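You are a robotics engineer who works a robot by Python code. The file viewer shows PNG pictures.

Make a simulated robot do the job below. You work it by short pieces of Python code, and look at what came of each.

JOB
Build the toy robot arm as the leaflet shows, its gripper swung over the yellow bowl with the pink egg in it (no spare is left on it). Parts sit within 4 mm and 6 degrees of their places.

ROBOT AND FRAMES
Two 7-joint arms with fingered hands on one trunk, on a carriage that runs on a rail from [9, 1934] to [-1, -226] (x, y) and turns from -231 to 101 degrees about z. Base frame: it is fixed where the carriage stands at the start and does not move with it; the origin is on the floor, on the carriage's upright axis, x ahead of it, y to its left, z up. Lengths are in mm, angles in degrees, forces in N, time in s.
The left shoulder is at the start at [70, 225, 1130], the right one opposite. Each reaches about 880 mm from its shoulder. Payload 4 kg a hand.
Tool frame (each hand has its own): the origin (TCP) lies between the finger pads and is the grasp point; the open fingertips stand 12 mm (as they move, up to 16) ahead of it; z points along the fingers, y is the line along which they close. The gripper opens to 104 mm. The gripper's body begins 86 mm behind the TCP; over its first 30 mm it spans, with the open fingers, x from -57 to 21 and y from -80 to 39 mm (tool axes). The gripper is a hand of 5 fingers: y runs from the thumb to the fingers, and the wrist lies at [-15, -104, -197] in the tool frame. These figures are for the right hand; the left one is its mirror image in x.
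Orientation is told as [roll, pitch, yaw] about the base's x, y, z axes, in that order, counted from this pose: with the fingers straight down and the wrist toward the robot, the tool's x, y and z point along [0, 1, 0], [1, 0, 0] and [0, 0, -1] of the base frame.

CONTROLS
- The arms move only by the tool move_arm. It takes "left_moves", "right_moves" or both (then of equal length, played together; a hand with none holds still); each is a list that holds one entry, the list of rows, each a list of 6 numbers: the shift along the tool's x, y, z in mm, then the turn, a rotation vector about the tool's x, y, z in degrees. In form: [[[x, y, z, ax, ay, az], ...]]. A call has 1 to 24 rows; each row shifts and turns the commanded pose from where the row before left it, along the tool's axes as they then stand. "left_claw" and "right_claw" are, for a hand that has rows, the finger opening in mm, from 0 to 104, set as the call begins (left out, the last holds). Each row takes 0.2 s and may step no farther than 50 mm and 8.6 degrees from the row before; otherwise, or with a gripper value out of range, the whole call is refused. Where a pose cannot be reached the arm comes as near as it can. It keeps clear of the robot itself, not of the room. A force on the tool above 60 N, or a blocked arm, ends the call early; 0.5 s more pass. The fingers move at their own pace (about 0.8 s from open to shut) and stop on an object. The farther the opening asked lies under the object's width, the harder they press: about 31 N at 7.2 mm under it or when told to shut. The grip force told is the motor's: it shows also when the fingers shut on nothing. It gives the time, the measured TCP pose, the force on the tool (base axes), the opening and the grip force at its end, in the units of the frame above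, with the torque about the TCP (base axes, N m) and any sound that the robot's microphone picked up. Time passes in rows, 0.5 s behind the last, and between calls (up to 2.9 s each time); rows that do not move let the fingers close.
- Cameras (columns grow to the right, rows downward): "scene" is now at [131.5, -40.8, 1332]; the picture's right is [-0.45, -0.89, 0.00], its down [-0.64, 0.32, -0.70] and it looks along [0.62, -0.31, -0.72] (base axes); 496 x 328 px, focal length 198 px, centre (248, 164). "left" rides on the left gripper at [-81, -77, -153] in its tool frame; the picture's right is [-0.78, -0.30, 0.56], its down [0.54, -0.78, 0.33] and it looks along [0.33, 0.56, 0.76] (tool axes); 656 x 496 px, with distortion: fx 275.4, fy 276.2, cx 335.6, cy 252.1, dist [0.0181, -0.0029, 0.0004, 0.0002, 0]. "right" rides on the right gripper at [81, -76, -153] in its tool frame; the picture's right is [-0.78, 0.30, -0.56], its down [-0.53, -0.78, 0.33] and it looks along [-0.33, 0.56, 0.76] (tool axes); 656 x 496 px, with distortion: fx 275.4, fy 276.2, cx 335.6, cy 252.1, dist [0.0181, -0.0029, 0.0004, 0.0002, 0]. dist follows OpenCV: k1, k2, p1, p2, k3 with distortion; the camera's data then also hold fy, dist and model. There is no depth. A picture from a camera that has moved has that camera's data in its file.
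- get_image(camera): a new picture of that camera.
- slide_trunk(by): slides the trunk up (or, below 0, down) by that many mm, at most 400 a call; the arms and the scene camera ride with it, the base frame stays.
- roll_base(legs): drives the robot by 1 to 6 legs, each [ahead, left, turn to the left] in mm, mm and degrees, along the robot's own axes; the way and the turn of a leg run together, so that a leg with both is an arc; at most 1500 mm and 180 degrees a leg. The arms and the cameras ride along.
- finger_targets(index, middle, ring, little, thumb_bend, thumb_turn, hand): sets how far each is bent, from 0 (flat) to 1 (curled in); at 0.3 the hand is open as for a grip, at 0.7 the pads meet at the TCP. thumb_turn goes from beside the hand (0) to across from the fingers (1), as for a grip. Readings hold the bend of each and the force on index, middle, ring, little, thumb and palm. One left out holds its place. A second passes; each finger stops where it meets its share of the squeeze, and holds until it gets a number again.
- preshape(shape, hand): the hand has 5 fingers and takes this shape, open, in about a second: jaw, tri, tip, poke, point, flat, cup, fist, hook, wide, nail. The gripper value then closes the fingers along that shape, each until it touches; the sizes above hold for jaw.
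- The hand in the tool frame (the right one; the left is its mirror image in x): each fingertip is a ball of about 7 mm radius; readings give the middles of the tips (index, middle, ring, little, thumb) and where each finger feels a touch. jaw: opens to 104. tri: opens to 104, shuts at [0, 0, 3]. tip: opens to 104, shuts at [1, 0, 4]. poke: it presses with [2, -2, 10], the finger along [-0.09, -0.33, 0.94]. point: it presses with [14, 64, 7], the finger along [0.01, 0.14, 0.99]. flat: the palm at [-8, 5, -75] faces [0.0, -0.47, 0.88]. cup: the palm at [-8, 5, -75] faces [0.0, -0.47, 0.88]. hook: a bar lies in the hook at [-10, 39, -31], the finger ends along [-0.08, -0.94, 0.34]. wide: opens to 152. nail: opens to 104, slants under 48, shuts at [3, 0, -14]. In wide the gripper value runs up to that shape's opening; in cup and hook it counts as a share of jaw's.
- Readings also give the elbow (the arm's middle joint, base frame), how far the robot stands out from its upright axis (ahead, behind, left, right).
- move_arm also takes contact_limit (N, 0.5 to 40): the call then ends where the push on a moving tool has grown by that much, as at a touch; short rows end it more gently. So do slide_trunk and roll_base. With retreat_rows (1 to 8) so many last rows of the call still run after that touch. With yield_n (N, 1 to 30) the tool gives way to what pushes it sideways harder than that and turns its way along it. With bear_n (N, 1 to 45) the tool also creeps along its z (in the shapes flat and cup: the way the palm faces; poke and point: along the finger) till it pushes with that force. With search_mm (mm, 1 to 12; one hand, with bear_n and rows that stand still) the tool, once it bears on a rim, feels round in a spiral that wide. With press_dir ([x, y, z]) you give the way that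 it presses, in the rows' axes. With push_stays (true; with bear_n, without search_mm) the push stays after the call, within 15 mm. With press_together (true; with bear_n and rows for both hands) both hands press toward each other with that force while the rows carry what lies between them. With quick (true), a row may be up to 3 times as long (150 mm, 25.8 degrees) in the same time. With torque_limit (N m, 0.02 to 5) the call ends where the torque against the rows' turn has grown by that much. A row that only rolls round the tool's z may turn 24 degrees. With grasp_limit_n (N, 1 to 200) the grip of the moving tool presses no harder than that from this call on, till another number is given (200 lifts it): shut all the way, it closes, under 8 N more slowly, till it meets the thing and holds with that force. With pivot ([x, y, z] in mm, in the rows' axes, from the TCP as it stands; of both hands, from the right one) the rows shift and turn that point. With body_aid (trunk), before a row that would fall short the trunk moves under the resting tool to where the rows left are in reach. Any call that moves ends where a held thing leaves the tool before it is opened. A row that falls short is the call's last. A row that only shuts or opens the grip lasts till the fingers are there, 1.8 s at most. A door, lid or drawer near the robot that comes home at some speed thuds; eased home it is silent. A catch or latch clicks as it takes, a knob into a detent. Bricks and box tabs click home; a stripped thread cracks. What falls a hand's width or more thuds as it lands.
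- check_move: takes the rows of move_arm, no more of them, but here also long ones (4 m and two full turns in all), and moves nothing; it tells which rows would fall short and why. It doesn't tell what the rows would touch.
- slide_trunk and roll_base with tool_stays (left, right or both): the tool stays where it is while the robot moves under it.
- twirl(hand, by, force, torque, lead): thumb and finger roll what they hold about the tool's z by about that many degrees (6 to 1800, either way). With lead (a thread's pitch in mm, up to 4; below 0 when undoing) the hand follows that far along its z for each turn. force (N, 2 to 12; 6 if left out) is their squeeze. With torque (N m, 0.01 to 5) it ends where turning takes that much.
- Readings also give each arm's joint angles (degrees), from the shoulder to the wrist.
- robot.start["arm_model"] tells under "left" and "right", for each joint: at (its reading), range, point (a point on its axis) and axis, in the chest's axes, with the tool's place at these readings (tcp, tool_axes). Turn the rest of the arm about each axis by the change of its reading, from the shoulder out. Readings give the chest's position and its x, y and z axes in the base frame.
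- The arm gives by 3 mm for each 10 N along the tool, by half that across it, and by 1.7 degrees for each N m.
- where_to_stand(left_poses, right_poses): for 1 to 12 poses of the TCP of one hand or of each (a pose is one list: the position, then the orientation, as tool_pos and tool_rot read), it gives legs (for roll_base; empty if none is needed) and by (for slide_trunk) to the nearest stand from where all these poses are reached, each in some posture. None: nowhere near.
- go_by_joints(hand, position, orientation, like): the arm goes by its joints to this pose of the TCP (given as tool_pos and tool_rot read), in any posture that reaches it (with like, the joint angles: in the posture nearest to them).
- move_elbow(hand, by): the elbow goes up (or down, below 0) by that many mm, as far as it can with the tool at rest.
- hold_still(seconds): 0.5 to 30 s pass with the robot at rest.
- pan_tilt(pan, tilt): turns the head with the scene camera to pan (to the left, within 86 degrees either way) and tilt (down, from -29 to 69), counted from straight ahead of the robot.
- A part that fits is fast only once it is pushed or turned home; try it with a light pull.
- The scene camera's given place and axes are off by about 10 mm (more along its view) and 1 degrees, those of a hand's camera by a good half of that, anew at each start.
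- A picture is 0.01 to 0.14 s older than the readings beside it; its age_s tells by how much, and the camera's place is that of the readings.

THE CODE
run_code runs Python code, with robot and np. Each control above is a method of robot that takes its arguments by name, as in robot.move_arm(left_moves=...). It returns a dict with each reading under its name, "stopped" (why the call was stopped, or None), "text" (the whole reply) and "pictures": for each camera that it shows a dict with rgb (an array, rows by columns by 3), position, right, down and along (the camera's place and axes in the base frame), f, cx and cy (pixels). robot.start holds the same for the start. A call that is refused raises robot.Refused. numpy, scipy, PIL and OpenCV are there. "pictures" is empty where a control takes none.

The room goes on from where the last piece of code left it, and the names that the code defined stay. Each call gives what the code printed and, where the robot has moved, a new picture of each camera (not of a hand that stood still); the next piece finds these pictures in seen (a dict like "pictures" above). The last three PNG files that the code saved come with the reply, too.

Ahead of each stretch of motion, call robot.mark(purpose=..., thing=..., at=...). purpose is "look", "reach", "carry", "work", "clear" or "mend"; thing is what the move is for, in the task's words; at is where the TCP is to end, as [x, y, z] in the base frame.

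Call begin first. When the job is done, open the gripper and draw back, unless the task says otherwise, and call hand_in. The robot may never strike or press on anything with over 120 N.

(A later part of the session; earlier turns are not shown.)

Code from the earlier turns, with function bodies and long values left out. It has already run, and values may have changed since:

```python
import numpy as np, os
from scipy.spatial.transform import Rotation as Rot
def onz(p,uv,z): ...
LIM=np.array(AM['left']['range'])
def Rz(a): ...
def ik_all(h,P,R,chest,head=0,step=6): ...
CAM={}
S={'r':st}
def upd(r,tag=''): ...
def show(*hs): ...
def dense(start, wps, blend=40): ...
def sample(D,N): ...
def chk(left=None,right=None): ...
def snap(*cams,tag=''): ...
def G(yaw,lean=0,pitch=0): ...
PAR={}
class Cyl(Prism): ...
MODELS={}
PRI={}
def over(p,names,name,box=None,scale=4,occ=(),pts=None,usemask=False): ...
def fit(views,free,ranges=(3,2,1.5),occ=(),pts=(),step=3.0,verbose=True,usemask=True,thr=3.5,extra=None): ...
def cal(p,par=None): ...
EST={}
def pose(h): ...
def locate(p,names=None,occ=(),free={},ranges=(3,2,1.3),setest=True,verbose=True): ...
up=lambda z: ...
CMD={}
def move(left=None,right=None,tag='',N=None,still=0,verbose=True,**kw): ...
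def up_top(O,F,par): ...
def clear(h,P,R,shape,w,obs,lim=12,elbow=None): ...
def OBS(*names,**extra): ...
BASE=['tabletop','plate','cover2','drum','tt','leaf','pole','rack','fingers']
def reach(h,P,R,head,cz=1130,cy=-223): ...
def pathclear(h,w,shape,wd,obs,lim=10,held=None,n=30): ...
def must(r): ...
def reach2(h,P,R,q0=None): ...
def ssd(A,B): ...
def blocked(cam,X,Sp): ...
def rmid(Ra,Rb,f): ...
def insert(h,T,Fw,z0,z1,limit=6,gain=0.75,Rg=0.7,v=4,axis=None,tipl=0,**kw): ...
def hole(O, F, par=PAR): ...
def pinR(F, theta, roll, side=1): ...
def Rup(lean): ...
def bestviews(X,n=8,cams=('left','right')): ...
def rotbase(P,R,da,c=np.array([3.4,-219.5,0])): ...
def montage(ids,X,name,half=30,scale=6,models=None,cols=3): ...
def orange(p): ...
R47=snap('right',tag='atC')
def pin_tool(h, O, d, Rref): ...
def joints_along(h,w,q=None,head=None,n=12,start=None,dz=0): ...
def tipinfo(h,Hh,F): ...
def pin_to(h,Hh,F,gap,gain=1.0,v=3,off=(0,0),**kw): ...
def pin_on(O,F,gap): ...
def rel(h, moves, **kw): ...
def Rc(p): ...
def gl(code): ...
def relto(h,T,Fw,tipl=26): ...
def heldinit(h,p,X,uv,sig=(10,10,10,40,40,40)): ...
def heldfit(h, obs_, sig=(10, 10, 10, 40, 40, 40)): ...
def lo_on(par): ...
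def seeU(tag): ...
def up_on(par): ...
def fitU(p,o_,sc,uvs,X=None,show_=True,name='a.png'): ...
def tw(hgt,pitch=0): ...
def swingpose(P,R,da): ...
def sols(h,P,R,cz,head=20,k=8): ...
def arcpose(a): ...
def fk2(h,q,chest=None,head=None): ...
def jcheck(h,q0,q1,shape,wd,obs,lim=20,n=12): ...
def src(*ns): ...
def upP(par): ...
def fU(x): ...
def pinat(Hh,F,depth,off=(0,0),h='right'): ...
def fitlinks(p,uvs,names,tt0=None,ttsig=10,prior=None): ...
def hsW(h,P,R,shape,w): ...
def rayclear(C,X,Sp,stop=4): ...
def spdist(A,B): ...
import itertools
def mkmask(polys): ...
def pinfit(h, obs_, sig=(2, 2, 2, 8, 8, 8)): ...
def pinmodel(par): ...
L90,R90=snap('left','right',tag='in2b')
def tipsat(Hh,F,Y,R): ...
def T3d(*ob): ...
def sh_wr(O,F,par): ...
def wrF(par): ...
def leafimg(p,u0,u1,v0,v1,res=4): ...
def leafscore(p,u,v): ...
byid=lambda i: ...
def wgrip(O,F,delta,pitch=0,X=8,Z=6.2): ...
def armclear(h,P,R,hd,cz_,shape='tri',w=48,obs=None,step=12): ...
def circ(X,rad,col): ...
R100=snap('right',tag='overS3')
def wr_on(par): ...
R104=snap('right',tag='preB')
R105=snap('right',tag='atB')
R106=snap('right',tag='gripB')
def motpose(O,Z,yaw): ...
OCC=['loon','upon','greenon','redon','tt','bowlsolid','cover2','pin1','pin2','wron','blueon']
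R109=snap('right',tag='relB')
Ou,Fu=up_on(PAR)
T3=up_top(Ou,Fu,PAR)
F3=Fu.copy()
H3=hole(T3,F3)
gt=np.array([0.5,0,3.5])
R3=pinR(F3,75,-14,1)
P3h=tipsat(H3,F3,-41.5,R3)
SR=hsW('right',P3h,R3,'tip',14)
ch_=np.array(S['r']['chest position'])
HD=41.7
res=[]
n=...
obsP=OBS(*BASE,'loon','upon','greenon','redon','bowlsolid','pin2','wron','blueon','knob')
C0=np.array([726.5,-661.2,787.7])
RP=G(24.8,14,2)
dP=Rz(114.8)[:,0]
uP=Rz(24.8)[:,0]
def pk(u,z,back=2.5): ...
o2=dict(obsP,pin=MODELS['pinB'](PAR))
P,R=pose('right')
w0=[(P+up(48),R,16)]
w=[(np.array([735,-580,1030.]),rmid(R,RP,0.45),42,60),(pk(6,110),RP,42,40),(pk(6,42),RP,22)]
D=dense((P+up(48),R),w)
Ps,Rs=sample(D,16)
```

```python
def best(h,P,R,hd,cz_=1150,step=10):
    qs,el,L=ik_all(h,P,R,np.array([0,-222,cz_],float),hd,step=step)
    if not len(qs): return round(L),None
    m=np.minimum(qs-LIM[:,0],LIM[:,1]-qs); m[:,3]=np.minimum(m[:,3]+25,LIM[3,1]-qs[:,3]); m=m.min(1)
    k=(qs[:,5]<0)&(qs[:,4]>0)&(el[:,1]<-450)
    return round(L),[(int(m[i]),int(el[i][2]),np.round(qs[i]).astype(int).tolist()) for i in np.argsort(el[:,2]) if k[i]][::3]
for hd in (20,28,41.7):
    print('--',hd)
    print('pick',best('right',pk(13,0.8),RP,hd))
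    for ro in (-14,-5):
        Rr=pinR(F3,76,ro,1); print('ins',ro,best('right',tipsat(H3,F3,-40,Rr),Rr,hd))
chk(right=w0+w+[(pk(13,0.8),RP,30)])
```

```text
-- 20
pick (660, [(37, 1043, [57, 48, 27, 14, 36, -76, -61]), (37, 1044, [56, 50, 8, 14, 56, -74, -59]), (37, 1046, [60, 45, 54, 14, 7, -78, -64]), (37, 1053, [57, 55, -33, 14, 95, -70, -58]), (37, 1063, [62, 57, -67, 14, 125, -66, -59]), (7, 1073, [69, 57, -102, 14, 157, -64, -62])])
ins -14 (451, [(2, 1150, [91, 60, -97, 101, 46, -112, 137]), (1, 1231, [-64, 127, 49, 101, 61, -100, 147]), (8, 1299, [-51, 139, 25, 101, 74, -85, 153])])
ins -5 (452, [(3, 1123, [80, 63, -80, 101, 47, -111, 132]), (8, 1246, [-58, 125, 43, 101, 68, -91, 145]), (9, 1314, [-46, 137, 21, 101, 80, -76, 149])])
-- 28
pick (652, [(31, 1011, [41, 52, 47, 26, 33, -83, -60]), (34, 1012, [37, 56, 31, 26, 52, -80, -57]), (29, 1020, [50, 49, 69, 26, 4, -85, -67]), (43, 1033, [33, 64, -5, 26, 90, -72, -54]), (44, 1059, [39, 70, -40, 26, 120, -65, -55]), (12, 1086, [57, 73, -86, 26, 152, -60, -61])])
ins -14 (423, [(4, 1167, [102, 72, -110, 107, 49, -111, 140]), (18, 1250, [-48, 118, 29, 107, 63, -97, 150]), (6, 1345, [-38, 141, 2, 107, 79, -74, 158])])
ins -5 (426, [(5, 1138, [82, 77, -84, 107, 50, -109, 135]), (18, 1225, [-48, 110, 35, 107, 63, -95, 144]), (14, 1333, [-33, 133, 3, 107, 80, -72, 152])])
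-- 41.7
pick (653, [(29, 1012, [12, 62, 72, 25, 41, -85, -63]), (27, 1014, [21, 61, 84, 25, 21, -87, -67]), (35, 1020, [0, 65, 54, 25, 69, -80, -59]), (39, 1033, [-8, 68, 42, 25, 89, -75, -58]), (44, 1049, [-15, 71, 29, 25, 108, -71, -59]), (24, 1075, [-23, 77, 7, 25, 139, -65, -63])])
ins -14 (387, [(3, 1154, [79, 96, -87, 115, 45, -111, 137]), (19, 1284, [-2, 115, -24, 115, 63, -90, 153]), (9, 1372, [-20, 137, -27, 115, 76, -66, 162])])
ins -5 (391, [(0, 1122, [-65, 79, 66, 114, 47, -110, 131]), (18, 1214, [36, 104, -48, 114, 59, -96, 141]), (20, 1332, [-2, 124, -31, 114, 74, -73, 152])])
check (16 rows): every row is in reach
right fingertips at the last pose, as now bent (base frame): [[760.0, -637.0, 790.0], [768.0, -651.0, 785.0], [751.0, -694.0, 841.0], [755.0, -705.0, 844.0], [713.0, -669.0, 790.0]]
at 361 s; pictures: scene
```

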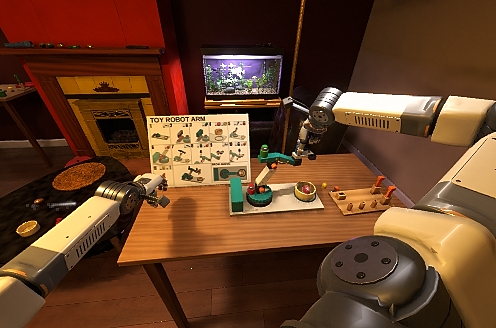

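```python
RP=G(24.8,12.5,0.5)
w=[(np.array([735,-580,1030.]),rmid(R,RP,0.45),42,60),(pk(6,120),RP,36,40),(pk(6,44),RP,20)]
must(move(right=w0))
robot.mark(purpose='reach',thing='pin 3',at=[float(x) for x in pk(13,0.8)])
r=robot.preshape(shape='tip',hand='right'); upd(r)
must(move(right=w,right_claw=32))
R110=snap('right',tag='preP'); R110['mask']=R47['mask']
locate(R110,['plate','knob','pinB','rack'],occ=OCC+['knob','pinB','fingers','rack'],ranges=(6,4,3,2,1.3))
over(R110,['plate','rack','knob','pinB','wron','bowlon'],'a.png',box=(0,0,656,496),scale=2,occ=OCC+['rack'],usemask=True)
```

```text
(off target by [-0.56  2.54  0.16] 0.1 )
t 361.7 stopped: None chest [-0.6, -222.6, 1151.6] [-4.2, -220.5, 41.7]
right [730.3, -462.6, 1045.9] [9.8, 1.0, -25.3] F [0.6, -0.8, -0.3] M [0.0, -0.01, 0.01] w 41.2 gf 0.1 tri ff [0.0, 0.0, 0.0, 0.0, 0.0, 0.0] 
   q [48.7, 113.4, -49.0, 102.6, 75.4, -65.1, 71.8] el [347.2, -635.5, 1241.2]
t 365.6 stopped: None chest [-0.6, -222.7, 1151.6] [-4.2, -220.6, 41.7]
right [733.1, -660.8, 835.7] [12.6, 0.7, 25.0] F [0.3, -0.5, -0.7] M [0.01, -0.01, -0.03] w 30.1 gf 0.1 tip ff [0.0, 0.0, 0.1, 0.0, 0.0, 0.0] 
   q [96.4, 99.5, -129.6, 40.0, 157.3, -57.3, -63.0] el [393.9, -623.0, 1135.8]
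rms [(150, 363, 0.39)]
  i_150 [-0.22  0.74 -1.04 -0.1  -0.1   0.08] +- [0.21 0.21 0.16 0.05 0.06 0.02]
  tool [ 733.86 -661.53  836.3 ] [12.65  0.58 24.9 ] | minus est [0.49 0.04 1.01] | minus reading [ 0.76 -0.73  0.6 ]
at 366 s; pictures: scene, right, a.png
```

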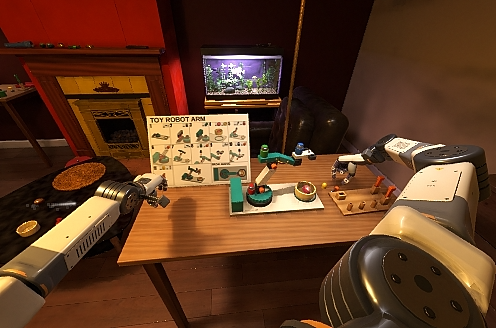

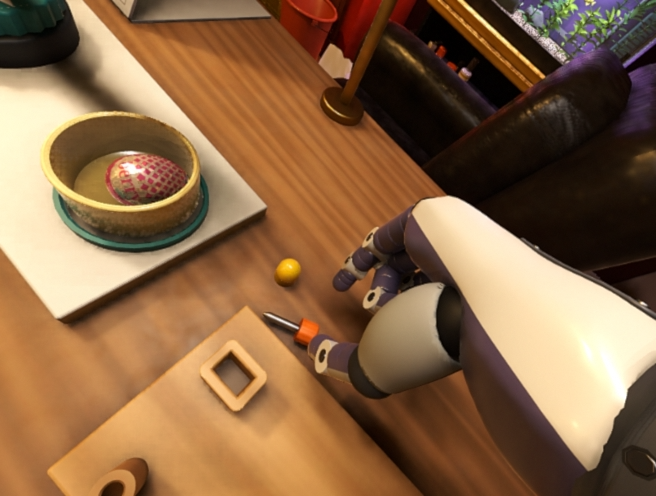

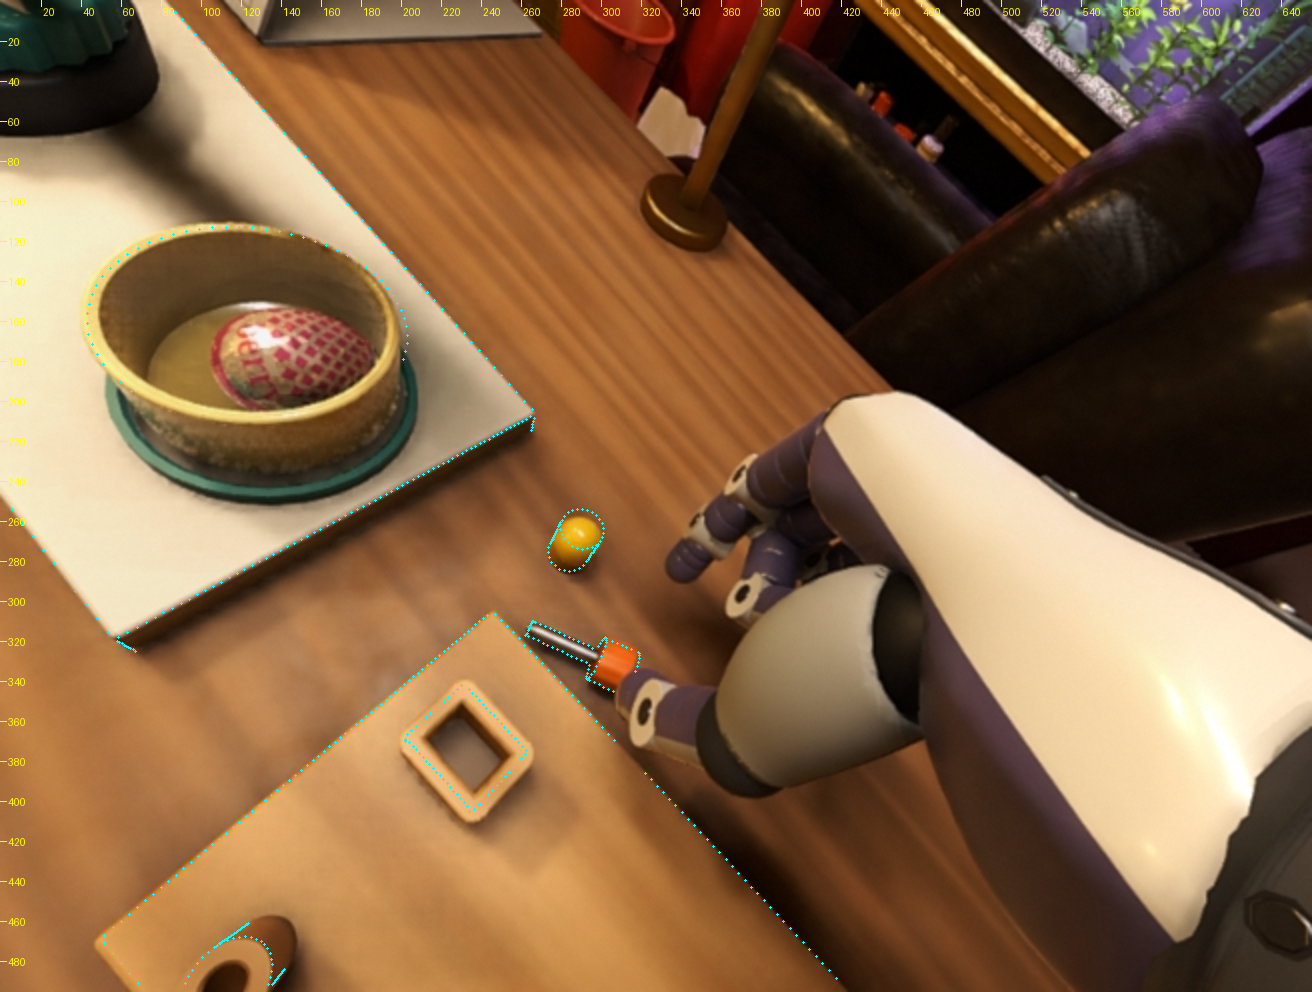

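```python
def branch(h,P,R,cz_,hd=41.7,step=10):
    qs,el,L=ik_all(h,P,R,np.array([-0.6,-222.7,cz_],float),hd,step=step)
    if not len(qs): print(round(L),'none'); return
    m=np.minimum(qs-LIM[:,0],LIM[:,1]-qs); m[:,3]=np.minimum(m[:,3]+25,LIM[3,1]-qs[:,3]); m=m.min(1)
    k=(qs[:,5]<0)&(qs[:,4]>0)&(el[:,1]<-520)
    print('L',round(L))
    for i in np.argsort(el[:,2]):
        if k[i]: print('   ',int(m[i]),np.round(el[i]).astype(int).tolist(),np.round(qs[i]).astype(int).tolist())
for cz_ in (1151,1100,1060):
    print(cz_); branch('right',pk(14,0.8),RP,cz_,step=15)
print('now'); branch('right',*pose('right'),1151,step=15)
```

```text
1151
L 646
    28 [433, -540, 997] [14, 59, 78, 31, 35, -87, -64]
    31 [422, -554, 998] [7, 60, 70, 31, 49, -84, -61]
    26 [446, -527, 1000] [21, 58, 86, 31, 20, -88, -67]
    34 [411, -568, 1004] [-1, 61, 62, 31, 63, -80, -58]
    38 [403, -581, 1013] [-8, 64, 53, 31, 77, -76, -57]
    42 [398, -593, 1027] [-15, 66, 45, 31, 91, -72, -56]
    4 [398, -593, 1027] [165, 114, -135, 31, 91, -72, -56]
    44 [396, -601, 1042] [-22, 69, 37, 31, 106, -68, -57]
    3 [396, -601, 1042] [158, 111, -143, 31, 106, -68, -57]
    38 [397, -607, 1060] [-28, 72, 28, 31, 121, -64, -59]
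    27 [402, -609, 1077] [-34, 76, 20, 31, 137, -61, -62]
    10 [409, -608, 1094] [-38, 80, 10, 31, 153, -59, -66]
1100
L 635
    23 [424, -553, 949] [8, 60, 73, 39, 45, -91, -56]
    20 [440, -535, 949] [17, 59, 79, 39, 31, -94, -60]
    28 [409, -572, 955] [-2, 62, 67, 39, 59, -87, -52]
    32 [397, -589, 967] [-11, 64, 61, 39, 73, -82, -50]
    1 [397, -589, 967] [169, 116, -119, 39, 73, -82, -50]
    37 [388, -604, 984] [-21, 66, 56, 39, 87, -77, -49]
    11 [388, -604, 984] [159, 114, -124, 39, 87, -77, -49]
    18 [383, -616, 1004] [148, 111, -128, 39, 101, -72, -50]
    34 [383, -616, 1004] [-32, 69, 52, 39, 101, -72, -50]
    15 [383, -623, 1027] [137, 107, -132, 39, 116, -67, -51]
    22 [383, -623, 1027] [-43, 73, 48, 39, 116, -67, -51]
    13 [386, -626, 1051] [124, 104, -133, 39, 131, -63, -55]
    9 [386, -626, 1051] [-56, 76, 47, 39, 131, -63, -55]
    16 [393, -624, 1073] [107, 101, -131, 39, 147, -59, -59]
1060
L 629
    19 [429, -554, 919] [10, 62, 73, 43, 43, -96, -53]
    15 [447, -534, 920] [21, 60, 78, 43, 28, -99, -57]
    23 [413, -574, 924] [-1, 63, 69, 43, 57, -92, -49]
    28 [398, -593, 936] [-12, 65, 65, 43, 71, -86, -47]
    2 [398, -593, 936] [168, 115, -115, 43, 71, -86, -47]
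    14 [387, -609, 954] [156, 112, -118, 43, 85, -81, -45]
    34 [387, -609, 954] [-24, 68, 62, 43, 85, -81, -45]
    27 [380, -622, 977] [142, 110, -119, 43, 99, -75, -46]
    28 [380, -622, 977] [-38, 70, 61, 43, 99, -75, -46]
    27 [377, -630, 1002] [128, 107, -119, 43, 113, -70, -47]
    13 [377, -630, 1002] [-52, 73, 61, 43, 113, -70, -47]
    30 [378, -633, 1028] [110, 104, -117, 43, 128, -65, -50]
    20 [384, -631, 1054] [89, 102, -110, 43, 144, -61, -55]
    3 [395, -624, 1078] [63, 101, -99, 43, 161, -58, -61]
now
L 633
    20 [435, -536, 995] [15, 58, 80, 40, 31, -95, -60]
    23 [419, -555, 995] [6, 59, 74, 40, 45, -91, -56]
    27 [404, -573, 1001] [-3, 61, 68, 40, 59, -87, -53]
    32 [391, -591, 1013] [-13, 63, 62, 40, 73, -82, -51]
    2 [391, -591, 1013] [167, 117, -118, 40, 73, -82, -51]
    37 [382, -606, 1030] [-23, 65, 57, 40, 87, -77, -50]
    12 [382, -606, 1030] [157, 115, -123, 40, 87, -77, -50]
    32 [377, -618, 1051] [-33, 68, 53, 40, 101, -72, -50]
    19 [377, -618, 1051] [147, 112, -127, 40, 101, -72, -50]
    16 [377, -626, 1075] [135, 109, -131, 40, 116, -67, -52]
    21 [377, -626, 1075] [-45, 71, 49, 40, 116, -67, -52]
    8 [380, -629, 1099] [-57, 75, 47, 40, 131, -62, -55]
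    14 [380, -629, 1099] [123, 105, -133, 40, 131, -62, -55]
    15 [388, -627, 1123] [107, 102, -131, 40, 148, -59, -60]
at 366 s; pictures: none, as the robot has not moved
```

```python
for cz_ in (1081,1110):
    for ro in (-14,-8):
        Rr=pinR(F3,77.5,ro,1); print(cz_,'ins',ro,best('right',tipsat(H3,F3,-40,Rr),Rr,41.7,cz_))
def leftsearch(cz_,target,SRr,nmax=12,mmin=3):
    res=[]; ch_=np.array([-0.6,-222.7,cz_])
    for yaw,lean,pit in itertools.product((-70,-50,-35,-20,-5),(0,15,30,45,60,75),(-50,-35,-20,0)):
        R=G(yaw,lean,pit)
        for C in itertools.product((450,480,510,540),(-240,-210,-180,-150),(930,960,990,1020,1050)):
            C=np.array(C,float); P=C-R@CAM['left'][0]
            v=CAM['left'][1].T@(R.T@(target-C))
            if v[2]<0: continue
            u=335+275*v[0]/v[2]; w_=252+276*v[1]/v[2]
            if not(80<u<590 and 60<w_<430): continue
            W=P+R@np.array([15,-104,-197.]); sh=ch_+Rz(HD)@np.array([70,225,0.])
            if np.linalg.norm(W-sh)>650: continue
            res.append((np.linalg.norm(target-C),yaw,lean,pit,C,P,round(u),round(w_)))
    res.sort(key=lambda r:r[0]); n=0
    for r in res:
        R=G(*r[1:4]); m,L,q,e=reach('left',r[5],R,HD,cz_)
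        if m<mmin: continue
        SL=hsW('left',r[5],R,'tri',50); dr=spdist(SL,SRr)
        rc=min(rayclear(r[4],target-F3[:,1]*k,np.r_[SRr,SL]) for k in (0,6,14))
        if dr<40 or rc<2 or clear('left',r[5],R,'tri',50,obsP,25): continue
        print(round(r[0]),r[1:4],r[4],np.round(r[5]),r[6:],round(dr),round(rc),round(m),round(L),np.round(q)); n+=1
        if n>=nmax: break
leftsearch(1081,H3,SR)
```

```text
1081 ins -14 (391, [(4, 1154, [26, 104, -29, 114, 58, -111, 135]), (20, 1276, [0, 126, -23, 114, 75, -87, 146])])
1081 ins -8 (396, [(2, 1117, [55, 100, -51, 113, 57, -113, 130]), (25, 1246, [11, 121, -27, 113, 74, -90, 141]), (4, 1339, [-7, 142, -31, 113, 89, -64, 145])])
1110 ins -14 (390, [(6, 1174, [26, 103, -33, 115, 56, -109, 138]), (22, 1295, [-3, 125, -24, 115, 73, -85, 149])])
1110 ins -8 (394, [(4, 1137, [61, 100, -61, 114, 55, -110, 133]), (27, 1267, [8, 119, -28, 114, 72, -87, 144]), (6, 1357, [-11, 140, -31, 114, 86, -62, 149])])
345 (-20, 0, -50) [ 480. -210.  960.] [ 664. -190.  919.] (566, 79) 134 7 4 581 [ 71. -19. -89.  64. -14. -21.  86.]
346 (-20, 0, -50) [ 450. -240.  960.] [ 634. -220.  919.] (514, 115) 109 3 5 558 [ 70. -18. -90.  72. -14. -29.  84.]
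346 (-20, 15, -50) [ 450. -240.  960.] [ 637. -213.  942.] (496, 89) 90 3 4 553 [ 73. -19. -89.  74.  -9. -31.  67.]
346 (-20, 30, -50) [ 450. -240.  960.] [ 637. -211.  966.] (471, 70) 70 3 3 548 [ 78. -20. -91.  75.  -7. -35.  56.]
346 (-20, 15, -50) [ 450. -240.  930.] [ 637. -213.  912.] (472, 70) 110 4 4 558 [ 69. -19. -90.  72. -15. -30.  70.]
347 (-20, 0, -50) [ 480. -210.  990.] [ 664. -190.  949.] (585, 109) 118 6 5 576 [ 78. -18. -91.  66. -10. -23.  89.]
347 (-20, 15, -50) [ 480. -210.  990.] [ 667. -183.  972.] (566, 63) 100 6 4 572 [ 80. -19. -90.  67.  -4. -25.  70.]
352 (-20, 0, -35) [ 480. -210. 1020.] [ 649. -185.  938.] (548, 61) 117 5 4 574 [ 82. -19. -89.  66.  32. -30.  54.]
359 (-20, 0, -35) [ 480. -210. 1050.] [ 649. -185.  968.] (561, 92) 105 4 4 573 [ 89. -19. -91.  67.  37. -29.  57.]
366 (-35, 0, -50) [ 450. -210.  960.] [ 633. -239.  919.] (449, 160) 105 5 5 579 [ 71. -18. -89.  65.  -4.  -7.  75.]
366 (-35, 0, -35) [ 450. -210.  960.] [ 620. -229.  878.] (403, 90) 126 5 4 580 [ 73. -19. -88.  64.  52. -19.  20.]
366 (-35, 15, -50) [ 450. -210.  960.] [ 637. -232.  942.] (443, 149) 87 5 5 573 [ 77. -18. -92.  67. -11. -10.  74.]
at 366 s; pictures: none, as the robot has not moved
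```

```python
r=robot.slide_trunk(by=-70,tool_stays='both'); upd(r); print(r['stopped'])
for h in ('left','right'): CMD[h]=None; EST[h]=None
show('right'); show('left')
R111=snap('right',tag='preP2'); R111['mask']=R47['mask']
locate(R111,['plate','knob','pinB','rack'],occ=OCC+['knob','pinB','fingers','rack'],ranges=(6,4,3,2,1.3))
fit([(p,['pinB']) for p in (R104,R105,R106,R110,R111,R90,R100)],{'pinB':[0,1,2,3,4]},ranges=(2,1.3),occ=['pinB'],step=1.5)
T_=np.array(S['r']['right_fingertips']); print(T_[[0,4]])
```

```text
None
t 367.4 stopped: None chest [-0.8, -222.4, 1081.3] [-4.2, -220.5, 41.7]
right [733.4, -660.7, 835.6] [12.6, 0.7, 25.0] F [0.6, -0.1, -0.1] M [-0.04, -0.04, 0.03] w 30.1 gf 0.0 tip ff [0.0, 0.0, 0.0, 0.0, 0.1, 0.0] 
   q [89.1, 104.4, -103.5, 45.6, 136.8, -63.6, -50.9] el [372.7, -640.4, 1079.3]
t 367.4 stopped: None chest [-0.8, -222.4, 1081.3] [-4.2, -220.5, 41.7]
left [677.9, 45.8, 859.9] [8.3, -17.9, -12.9] F [-0.3, -0.1, 0.7] M [0.0, 0.04, 0.03] w 49.8 gf 0.0 tri ff [0.0, 0.0, 0.0, 0.0, 0.0, 0.0] 
   q [78.9, -12.6, -81.7, 45.2, 59.7, -35.9, 8.9] el [206.8, 135.0, 1020.1]
rms [(151, 359, 0.36)]
  i_151 [-0.24  0.79 -0.75 -0.1  -0.08  0.06] +- [0.21 0.21 0.16 0.05 0.06 0.02]
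  tool [ 734.22 -661.46  836.06] [12.62  0.66 24.94] | minus est [ 0.82 -0.76  0.46] | minus reading [ 0.82 -0.76  0.46]
rms [(144, 103, 0.55), (145, 132, 0.4), (146, 126, 0.44), (150, 97, 0.33), (151, 97, 0.34), (127, 63, 0.54), (140, 54, 0.5)]
  pinB [ 726.62 -661.06  788.1   114.72   -0.47] +- [0.04 0.04 0.11 0.15 0.27]
[[ -0.4  23.3   3.8]
 [ -0.4 -23.8   3.1]]
at 367 s; pictures: scene
```

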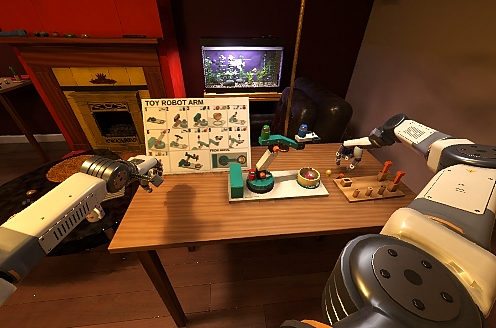

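```python
C0=np.array([726.6,-661.1,787.9]); gt=np.array([0.0,0,3.5])
r=move(right=[(pk(7,12),RP,5)],contact_limit=3)
R112=snap('right',tag='atP'); R112['mask']=R47['mask']
locate(R112,['plate','knob','pinB','rack'],occ=OCC+['knob','pinB','fingers','rack'],ranges=(5,3,2,1.3))
def tipsU():
    P,R=pose('right'); T_=np.array(S['r']['right_fingertips'])[[0,4]]; return np.round((P+T_@R.T-C0)@np.stack([uP,dP,[0,0,1.]],1),1)
print(tipsU())
over(R112,['rack','knob','pinB'],'a.png',box=(240,230,420,400),scale=6,occ=OCC+['rack'],usemask=True)
```

```text
t 369.6 stopped: None chest [-0.9, -222.3, 1081.4] [-4.2, -220.5, 41.7]
right [734.7, -659.0, 803.6] [12.5, 0.6, 24.9] F [-0.1, -0.4, 0.8] M [-0.04, 0.01, 0.0] w 30.4 gf 0.1 tip ff [0.1, 0.0, 0.0, 0.0, 1.3, 0.0] 
   q [92.4, 102.8, -113.7, 43.9, 143.7, -60.2, -55.3] el [378.7, -634.0, 1071.6]
rms [(152, 259, 0.43)]
  i_152 [-0.6  -0.16 -0.07  0.02 -0.21 -0.15] +- [0.2  0.2  0.17 0.05 0.06 0.03]
  tool [ 735.63 -660.    803.18] [12.63  0.58 25.18] | minus est [ 1.14  0.27 -0.25] | minus reading [ 0.93 -1.   -0.42]
[[ 31.9  -2.2  11.2]
 [-15.2  -2.7  12.4]]
at 370 s; pictures: scene, right, a.png
```

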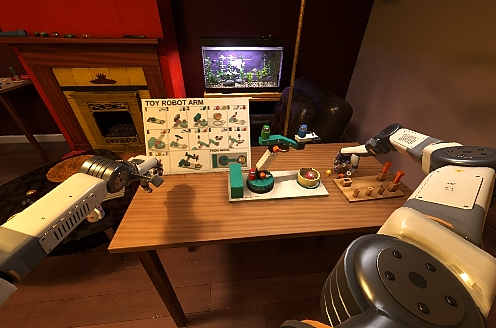

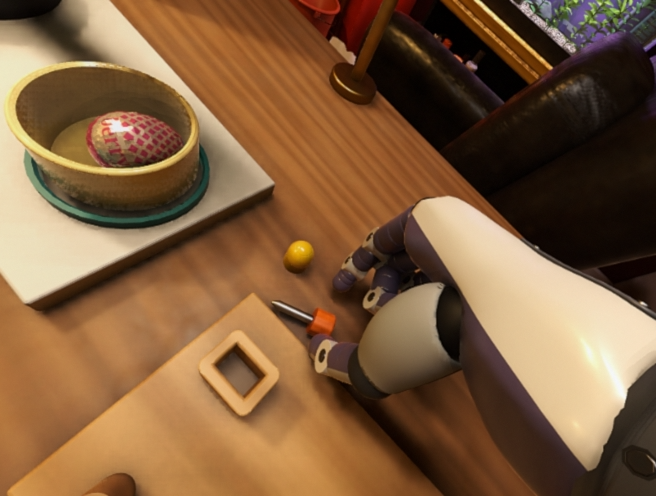

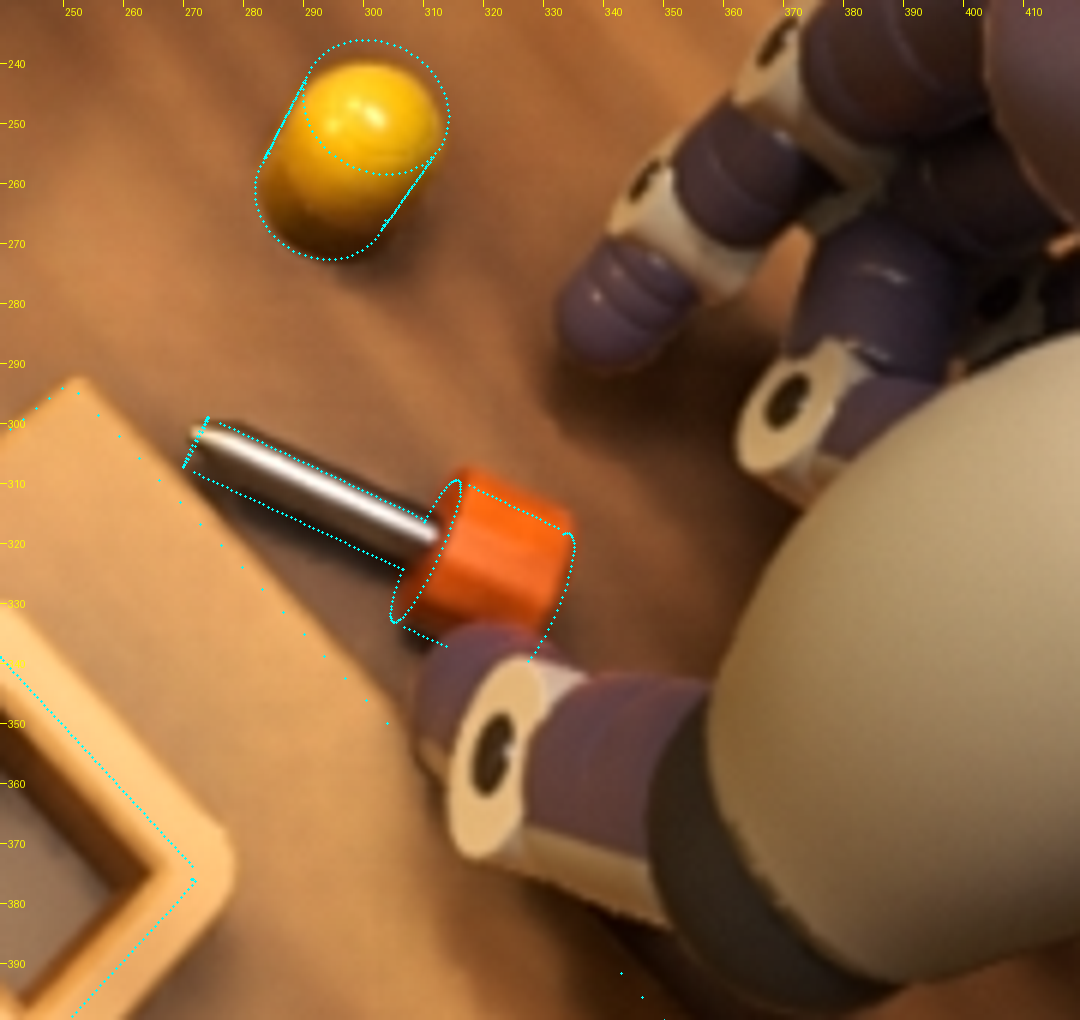

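```python
PAR['knobm']=np.array([747.4,-614.2,8.6,16.])
MODELS['knob']=lambda par: [Cyl(np.array([par['knobm'][0],par['knobm'][1],779.3]),np.eye(3),par['knobm'][2],0,par['knobm'][3],skip=('top',))]
PAR['i_%d'%R112['id']]=PAR['i_%d'%R111['id']].copy()
locate(R112,['plate','pinB','rack'],occ=OCC+['knob','pinB','fingers','rack'],ranges=(4,3,2,1.3))
tu=tipsU(); print(tu)
robot.mark(purpose='work',thing='pin 3: roll it clear of the rack',at=[float(x) for x in pk(34,17)])
gth=np.array([-0.4,-23.8,3.1])
def thumbat(u,z,pit): R=G(24.8,12.5,pit); return C0-dP*2.5+uP*u+up(z)-R@gth,R
w=[(*thumbat(-11,tu[1,2]+0.4,0),2.5,3),(*thumbat(-4,15.0,-1),2.5,3),(*thumbat(4,16.5,-2.5),2.5,3),(*thumbat(10,17.4,-3.5),2.5)]
r=move(right=w,contact_limit=5)
R113=snap('right',tag='rolled'); R113['mask']=R47['mask']
locate(R113,['plate','rack','knob'],occ=OCC+['knob','fingers','rack'],ranges=(5,3,2,1.3))
print(tipsU())
over(R113,['rack','knob','pinB'],'a.png',box=(220,230,420,420),scale=5,occ=OCC+['rack'],usemask=True)
```

```text
rms [(152, 302, 0.41)]
  i_152 [-1.08  0.48 -1.33 -0.07 -0.17  0.1 ] +- [0.2  0.18 0.16 0.05 0.06 0.03]
  tool [ 734.08 -660.42  803.66] [12.71  0.59 24.93] | minus est [-1.55 -0.42  0.49] | minus reading [-0.62 -1.42  0.06]
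[[ 30.3  -2.   11.7]
 [-16.8  -2.3  12.9]]
t 372.4 stopped: None chest [-0.9, -222.4, 1081.3] [-4.2, -220.5, 41.7]
right [759.5, -650.6, 809.4] [12.4, -3.6, 24.1] F [0.1, -0.7, 0.4] M [-0.01, 0.03, -0.01] w 31.1 gf 0.0 tip ff [0.1, 0.0, 0.0, 0.0, 0.4, 0.1] 
   q [95.6, 100.3, -117.4, 40.7, 148.9, -58.4, -58.0] el [390.4, -624.2, 1069.7]
rms [(153, 173, 0.48)]
  i_153 [ 0.31  0.14  1.57 -0.   -0.11 -0.25] +- [0.21 0.24 0.16 0.06 0.07 0.04]
  tool [ 762.09 -650.28  808.79] [12.37 -3.65 24.42] | minus est [ 3.27 -0.14 -0.86] | minus reading [ 2.59  0.32 -0.61]
[[60.3 -4.8 18.6]
 [13.  -2.6 16.4]]
at 373 s; pictures: scene, right, a.png
```

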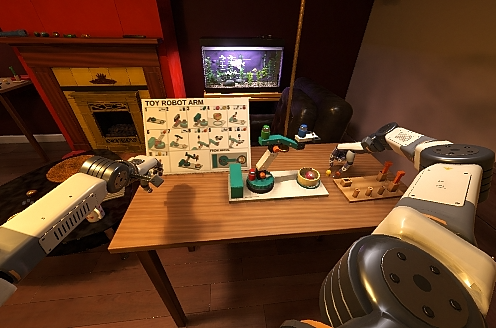

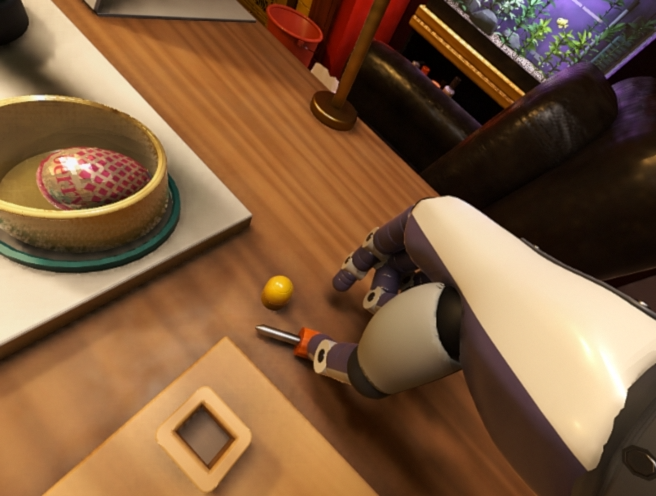

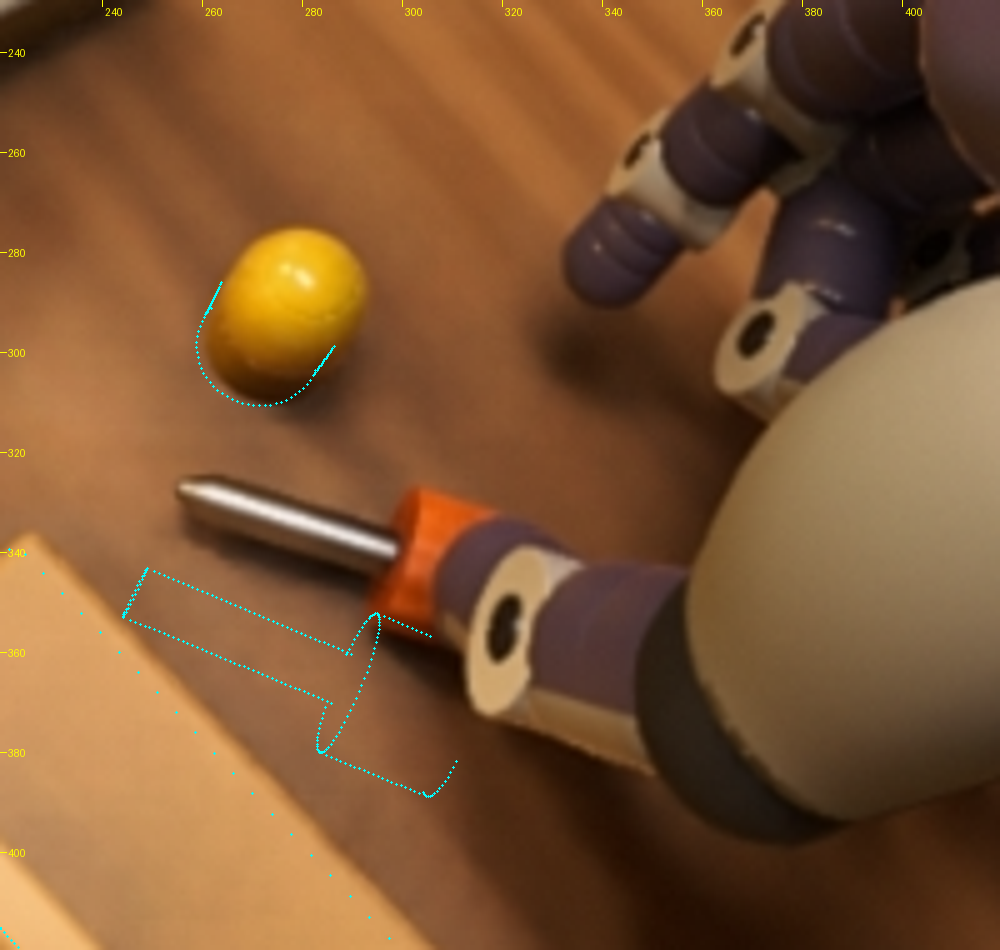

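```python
PAR['i_%d'%R113['id']]=PAR['i_%d'%R112['id']].copy()
PAR['bowlS']=np.array([0.]); 
locate(R113,['plate','knob'],occ=OCC+['knob','fingers','rack'],ranges=(3,2,1.3))
pc=cal(R113); tipX=np.array(onz(pc,(255,327),787.9)); rootX=np.array(onz(pc,(299.5,340.3),787.9)); dd=tipX-rootX
print(tipX,rootX,np.linalg.norm(dd),np.degrees(np.arctan2(dd[1],dd[0])))
hd_=np.degrees(np.arctan2(dd[1],dd[0])); c_=tipX-dd/np.linalg.norm(dd)*35
PAR['pinB']=np.r_[c_,hd_,0]; PRI['pinB']=(PAR['pinB'].copy(),np.array([2,2,0.2,3,0.4]))
fit([(R113,['pinB'])],{'pinB':[0,1,2,3,4]},ranges=(2,1.3),occ=['pinB'],step=1.0)
over(R113,['rack','knob','pinB','plate'],'a.png',box=(160,190,420,420),scale=4,occ=OCC+['rack'],usemask=True)
print(tipsU(),(PAR['pinB'][:3]-C0)@np.stack([uP,dP],1))
```

```text
rms [(153, 130, 0.3)]
  i_153 [-0.42  0.54  0.04 -0.18 -0.03  0.03] +- [0.28 0.22 0.41 0.06 0.07 0.04]
  tool [ 760.19 -650.66  809.34] [12.43 -3.58 24.1 ] | minus est [-1.9  -0.38  0.54] | minus reading [ 0.69 -0.06 -0.06]
[ 722.09 -622.98  787.9 ] [ 737.43 -648.48  787.9 ] 29.75583202526084 121.02986825819859
rms [(153, 155, 0.45)]
  pinB [ 740.19 -653.93  788.05  120.25   -0.19] +- [0.12 0.08 0.23 0.27 0.41]
[[58.4 -4.5 19.1]
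 [11.1 -2.  17. ]] [15.34  0.81]
at 373 s; pictures: a.png
```

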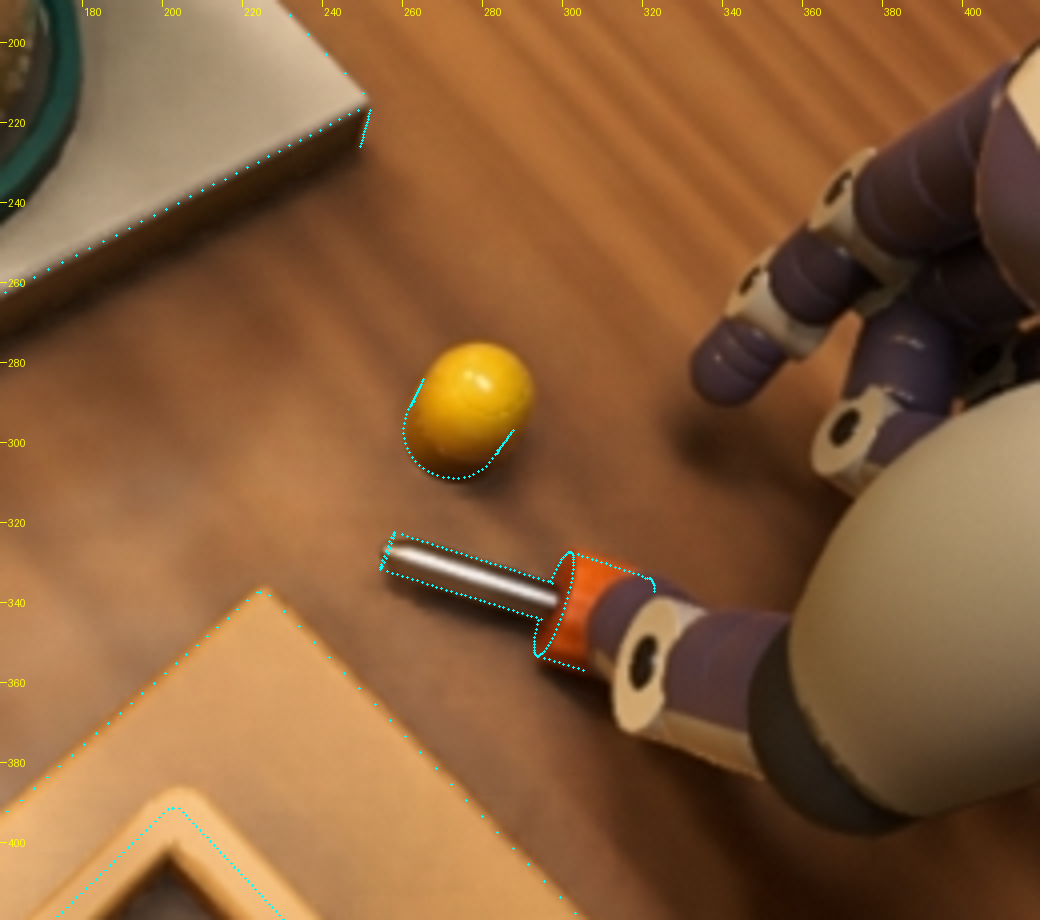

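```python
C0=PAR['pinB'][:3].copy(); C0[2]=787.9; dP=Rz(120.2)[:,0]; uP=Rz(30.2)[:,0]
obsP=OBS(*BASE,'loon','upon','greenon','redon','bowlsolid','pin2','wron','blueon','knob'); o2=dict(obsP,pin=MODELS['pinB'](PAR))
for yw,ln,pt in ((30,12.5,3),(29,12,1.5),(28,11,1)):
    RP=G(yw,ln,pt); print(yw,ln,pt,clear('right',pk(0,1.5),RP,'tip',27,o2,14)); branch('right',pk(0,1.5),RP,1081,step=15)
```

```text
30 12.5 3 [(1.8, 'index', 'tabletop'), (3.9, 'thumb', 'tabletop'), (5.4, 'index', 'pin'), (5.4, 'thumb', 'pin'), (6.9, 'thumb', 'rack')]
L 645
    18 [451, -542, 960] [22, 64, 73, 33, 30, -97, -63]
    21 [438, -557, 961] [13, 65, 67, 33, 44, -94, -60]
    16 [463, -529, 965] [31, 63, 80, 33, 15, -98, -67]
    24 [427, -572, 966] [4, 67, 61, 33, 59, -91, -57]
    28 [418, -585, 976] [-6, 69, 55, 33, 73, -87, -55]
    32 [411, -597, 989] [-15, 72, 50, 33, 87, -82, -55]
    5 [411, -597, 989] [165, 108, -130, 33, 87, -82, -55]
    36 [406, -605, 1006] [-26, 75, 45, 33, 102, -78, -55]
    12 [406, -605, 1006] [154, 105, -135, 33, 102, -78, -55]
    28 [406, -611, 1024] [-38, 78, 42, 33, 117, -74, -56]
    9 [406, -611, 1024] [142, 102, -138, 33, 117, -74, -56]
    14 [408, -612, 1043] [-52, 81, 42, 33, 132, -70, -59]
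    8 [408, -612, 1043] [128, 99, -138, 33, 132, -70, -59]
    15 [413, -610, 1061] [107, 96, -132, 33, 147, -68, -62]
    0 [421, -604, 1078] [69, 94, -108, 33, 163, -66, -67]
29 12 1.5 [(2.3, 'index', 'tabletop'), (3.3, 'thumb', 'tabletop'), (5.4, 'thumb', 'pin'), (5.5, 'index', 'pin'), (6.1, 'thumb', 'rack')]
L 639
    20 [433, -556, 949] [11, 63, 70, 37, 44, -94, -58]
    18 [447, -539, 949] [20, 62, 76, 37, 30, -97, -62]
    24 [420, -572, 954] [1, 65, 64, 37, 59, -90, -55]
    16 [462, -523, 954] [30, 61, 82, 37, 15, -99, -67]
    29 [409, -588, 965] [-9, 67, 59, 37, 73, -86, -53]
    33 [400, -602, 980] [-19, 70, 54, 37, 87, -81, -53]
    9 [400, -602, 980] [161, 110, -126, 37, 87, -81, -53]
    35 [395, -612, 999] [-30, 73, 51, 37, 101, -76, -53]
    17 [395, -612, 999] [150, 107, -129, 37, 101, -76, -53]
    22 [394, -618, 1020] [-43, 75, 49, 37, 116, -72, -55]
    15 [394, -618, 1020] [137, 105, -131, 37, 116, -72, -55]
    16 [396, -621, 1042] [122, 102, -131, 37, 131, -68, -57]
    7 [396, -621, 1042] [-58, 78, 49, 37, 131, -68, -57]
    17 [402, -618, 1063] [101, 99, -125, 37, 147, -64, -61]
    0 [412, -612, 1082] [70, 97, -108, 37, 163, -62, -66]
28 11 1 [(2.4, 'index', 'tabletop'), (3.1, 'thumb', 'tabletop'), (5.3, 'thumb', 'pin'), (5.5, 'index', 'pin'), (5.7, 'thumb', 'rack')]
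L 633
    20 [430, -552, 938] [10, 61, 72, 40, 43, -94, -57]
    17 [446, -533, 939] [20, 60, 77, 40, 28, -97, -62]
    24 [415, -571, 944] [0, 63, 66, 40, 57, -90, -54]
    29 [402, -589, 955] [-10, 65, 62, 40, 71, -85, -52]
    0 [402, -589, 955] [170, 115, -118, 40, 71, -85, -52]
    11 [392, -604, 972] [159, 112, -122, 40, 85, -80, -50]
    34 [392, -604, 972] [-21, 68, 58, 40, 85, -80, -50]
    21 [386, -616, 993] [147, 109, -126, 40, 99, -75, -51]
    33 [386, -616, 993] [-33, 71, 54, 40, 99, -75, -51]
    19 [385, -624, 1017] [134, 106, -127, 40, 113, -70, -52]
    19 [385, -624, 1017] [-46, 74, 53, 40, 113, -70, -52]
    21 [387, -627, 1041] [118, 103, -126, 40, 129, -65, -55]
    4 [387, -627, 1041] [-62, 77, 54, 40, 129, -65, -55]
    19 [393, -625, 1065] [98, 101, -120, 40, 145, -62, -60]
    2 [404, -618, 1087] [70, 98, -106, 40, 161, -59, -65]
at 373 s; pictures: none, as the robot has not moved
```

```python
robot.mark(purpose='reach',thing='pin 3',at=[float(x) for x in pk(0,1.8)])
RP=G(29.5,12,2); P,R=pose('right')
w=[(P+up(4.5)-uP*2,R,3,4),(pk(3,20),RP,6,8),(pk(0.5,4.5),RP,4)]
r=move(right=w,right_claw=28,contact_limit=4)
R114=snap('right',tag='atP2'); R114['mask']=R47['mask']
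locate(R114,['plate','rack','knob'],occ=OCC+['knob','fingers','rack'],ranges=(4,3,2,1.3))
PRI['pinB']=(PAR['pinB'].copy(),np.array([2,2,0.2,3,0.4]))
fit([(R114,['pinB'])],{'pinB':[0,1,2,3,4]},ranges=(4,3,2,1.3),occ=['pinB'],step=1.0)
C0=PAR['pinB'][:3].copy(); print(tipsU())
over(R114,['rack','knob','pinB','plate'],'a.png',box=(220,220,420,400),scale=5,occ=OCC+['rack'],usemask=True)
```

```text
t 375.2 stopped: None chest [-0.7, -222.5, 1081.3] [-4.2, -220.5, 41.7]
right [743.3, -654.9, 794.5] [11.8, 1.7, 29.7] F [-0.8, 0.7, -0.3] M [0.03, -0.01, 0.01] w 26.4 gf 0.1 tip ff [0.0, 0.0, 0.0, 0.0, 0.0, 0.0] 
   q [93.8, 97.6, -120.5, 36.8, 149.9, -63.9, -62.2] el [405.7, -618.0, 1068.9]
rms [(154, 204, 0.47)]
  i_154 [ 0.3  -0.64  1.13  0.04 -0.19 -0.36] +- [0.21 0.21 0.16 0.06 0.07 0.04]
  tool [ 744.46 -655.11  794.29] [11.77  1.71 30.02] | minus est [ 1.73  0.7  -1.01] | minus reading [ 1.16 -0.21 -0.21]
rms [(154, 173, 0.4)]
  pinB [ 740.5  -653.55  788.08  121.24   -0.36] +- [0.13 0.09 0.23 0.25 0.44]
[[ 23.7  -3.1   0.9]
 [-18.6  -2.4   4.6]]
at 375 s; pictures: scene, right, a.png
```

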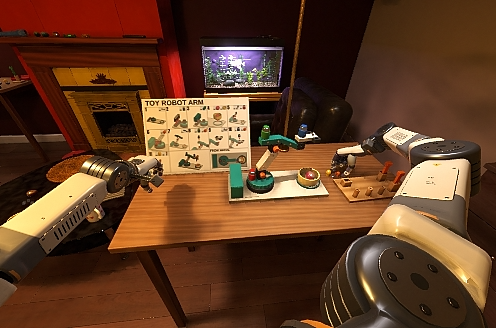

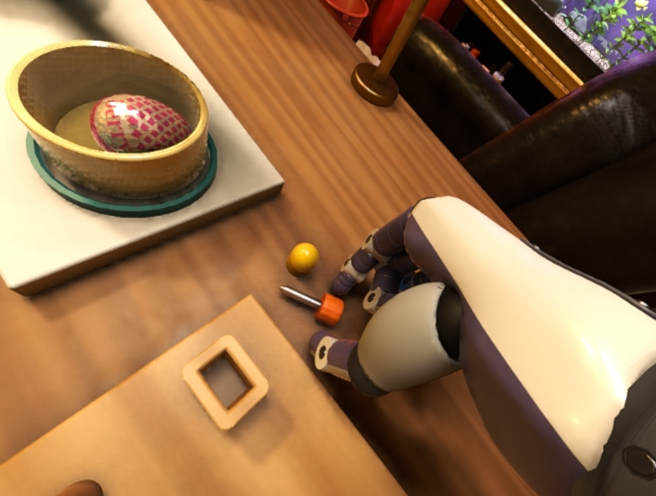

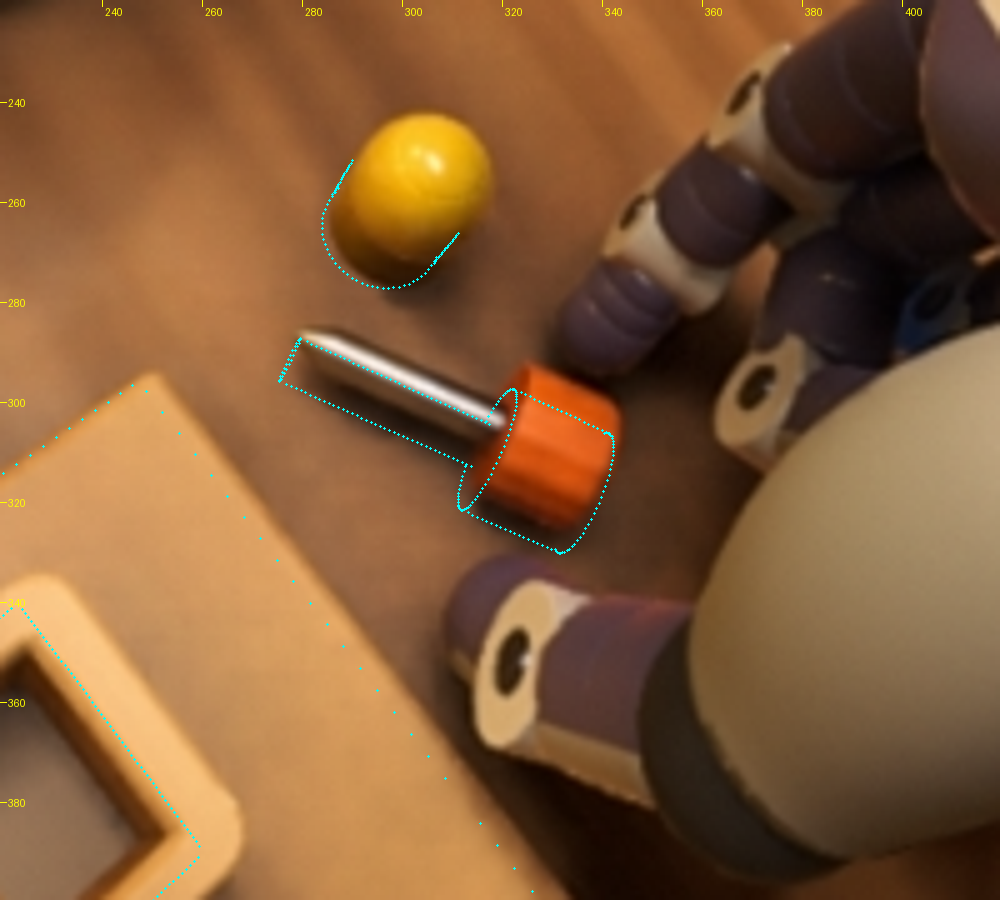

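```python
def relocate(p,like,names,**k):
    PAR['i_%d'%p['id']]=PAR['i_%d'%like['id']].copy(); locate(p,names,**k)
relocate(R114,R113,['plate','knob'],occ=OCC+['knob','fingers','rack'],ranges=(3,2,1.3))
pc=cal(R114); tipX=np.array(onz(pc,(279.3,286.3),787.9)); midX=np.array(onz(pc,(317,304.5),787.9)); dd=tipX-midX
hd_=np.degrees(np.arctan2(dd[1],dd[0])); c_=tipX-dd/np.linalg.norm(dd)*35; print(c_,hd_)
PAR['pinB']=np.r_[c_,hd_,0]; PRI['pinB']=(PAR['pinB'].copy(),np.array([2,2,0.2,3,0.4]))
fit([(R114,['pinB'])],{'pinB':[0,1,2,3,4]},ranges=(2,1.3),occ=['pinB'],step=1.0)
C0=PAR['pinB'][:3].copy(); print(tipsU())
over(R114,['rack','knob','pinB','plate'],'a.png',box=(220,180,420,400),scale=5,occ=OCC+['rack'],usemask=True)
```

```text
rms [(154, 131, 0.35)]
  i_154 [-0.62  0.16 -1.26 -0.08 -0.13 -0.02] +- [0.26 0.21 0.19 0.06 0.07 0.04]
  tool [ 741.9  -655.74  795.47] [11.86  1.73 29.67] | minus est [-2.56 -0.63  1.18] | minus reading [-1.4  -0.84  0.97]
[ 740.67 -652.26  787.9 ] 119.32832697327096
rms [(154, 144, 0.39)]
  pinB [ 741.16 -652.47  787.86  119.12    0.37] +- [0.14 0.08 0.23 0.32 0.45]
[[ 20.   -3.    2.3]
 [-22.3  -2.1   6. ]]
at 375 s; pictures: a.png
```

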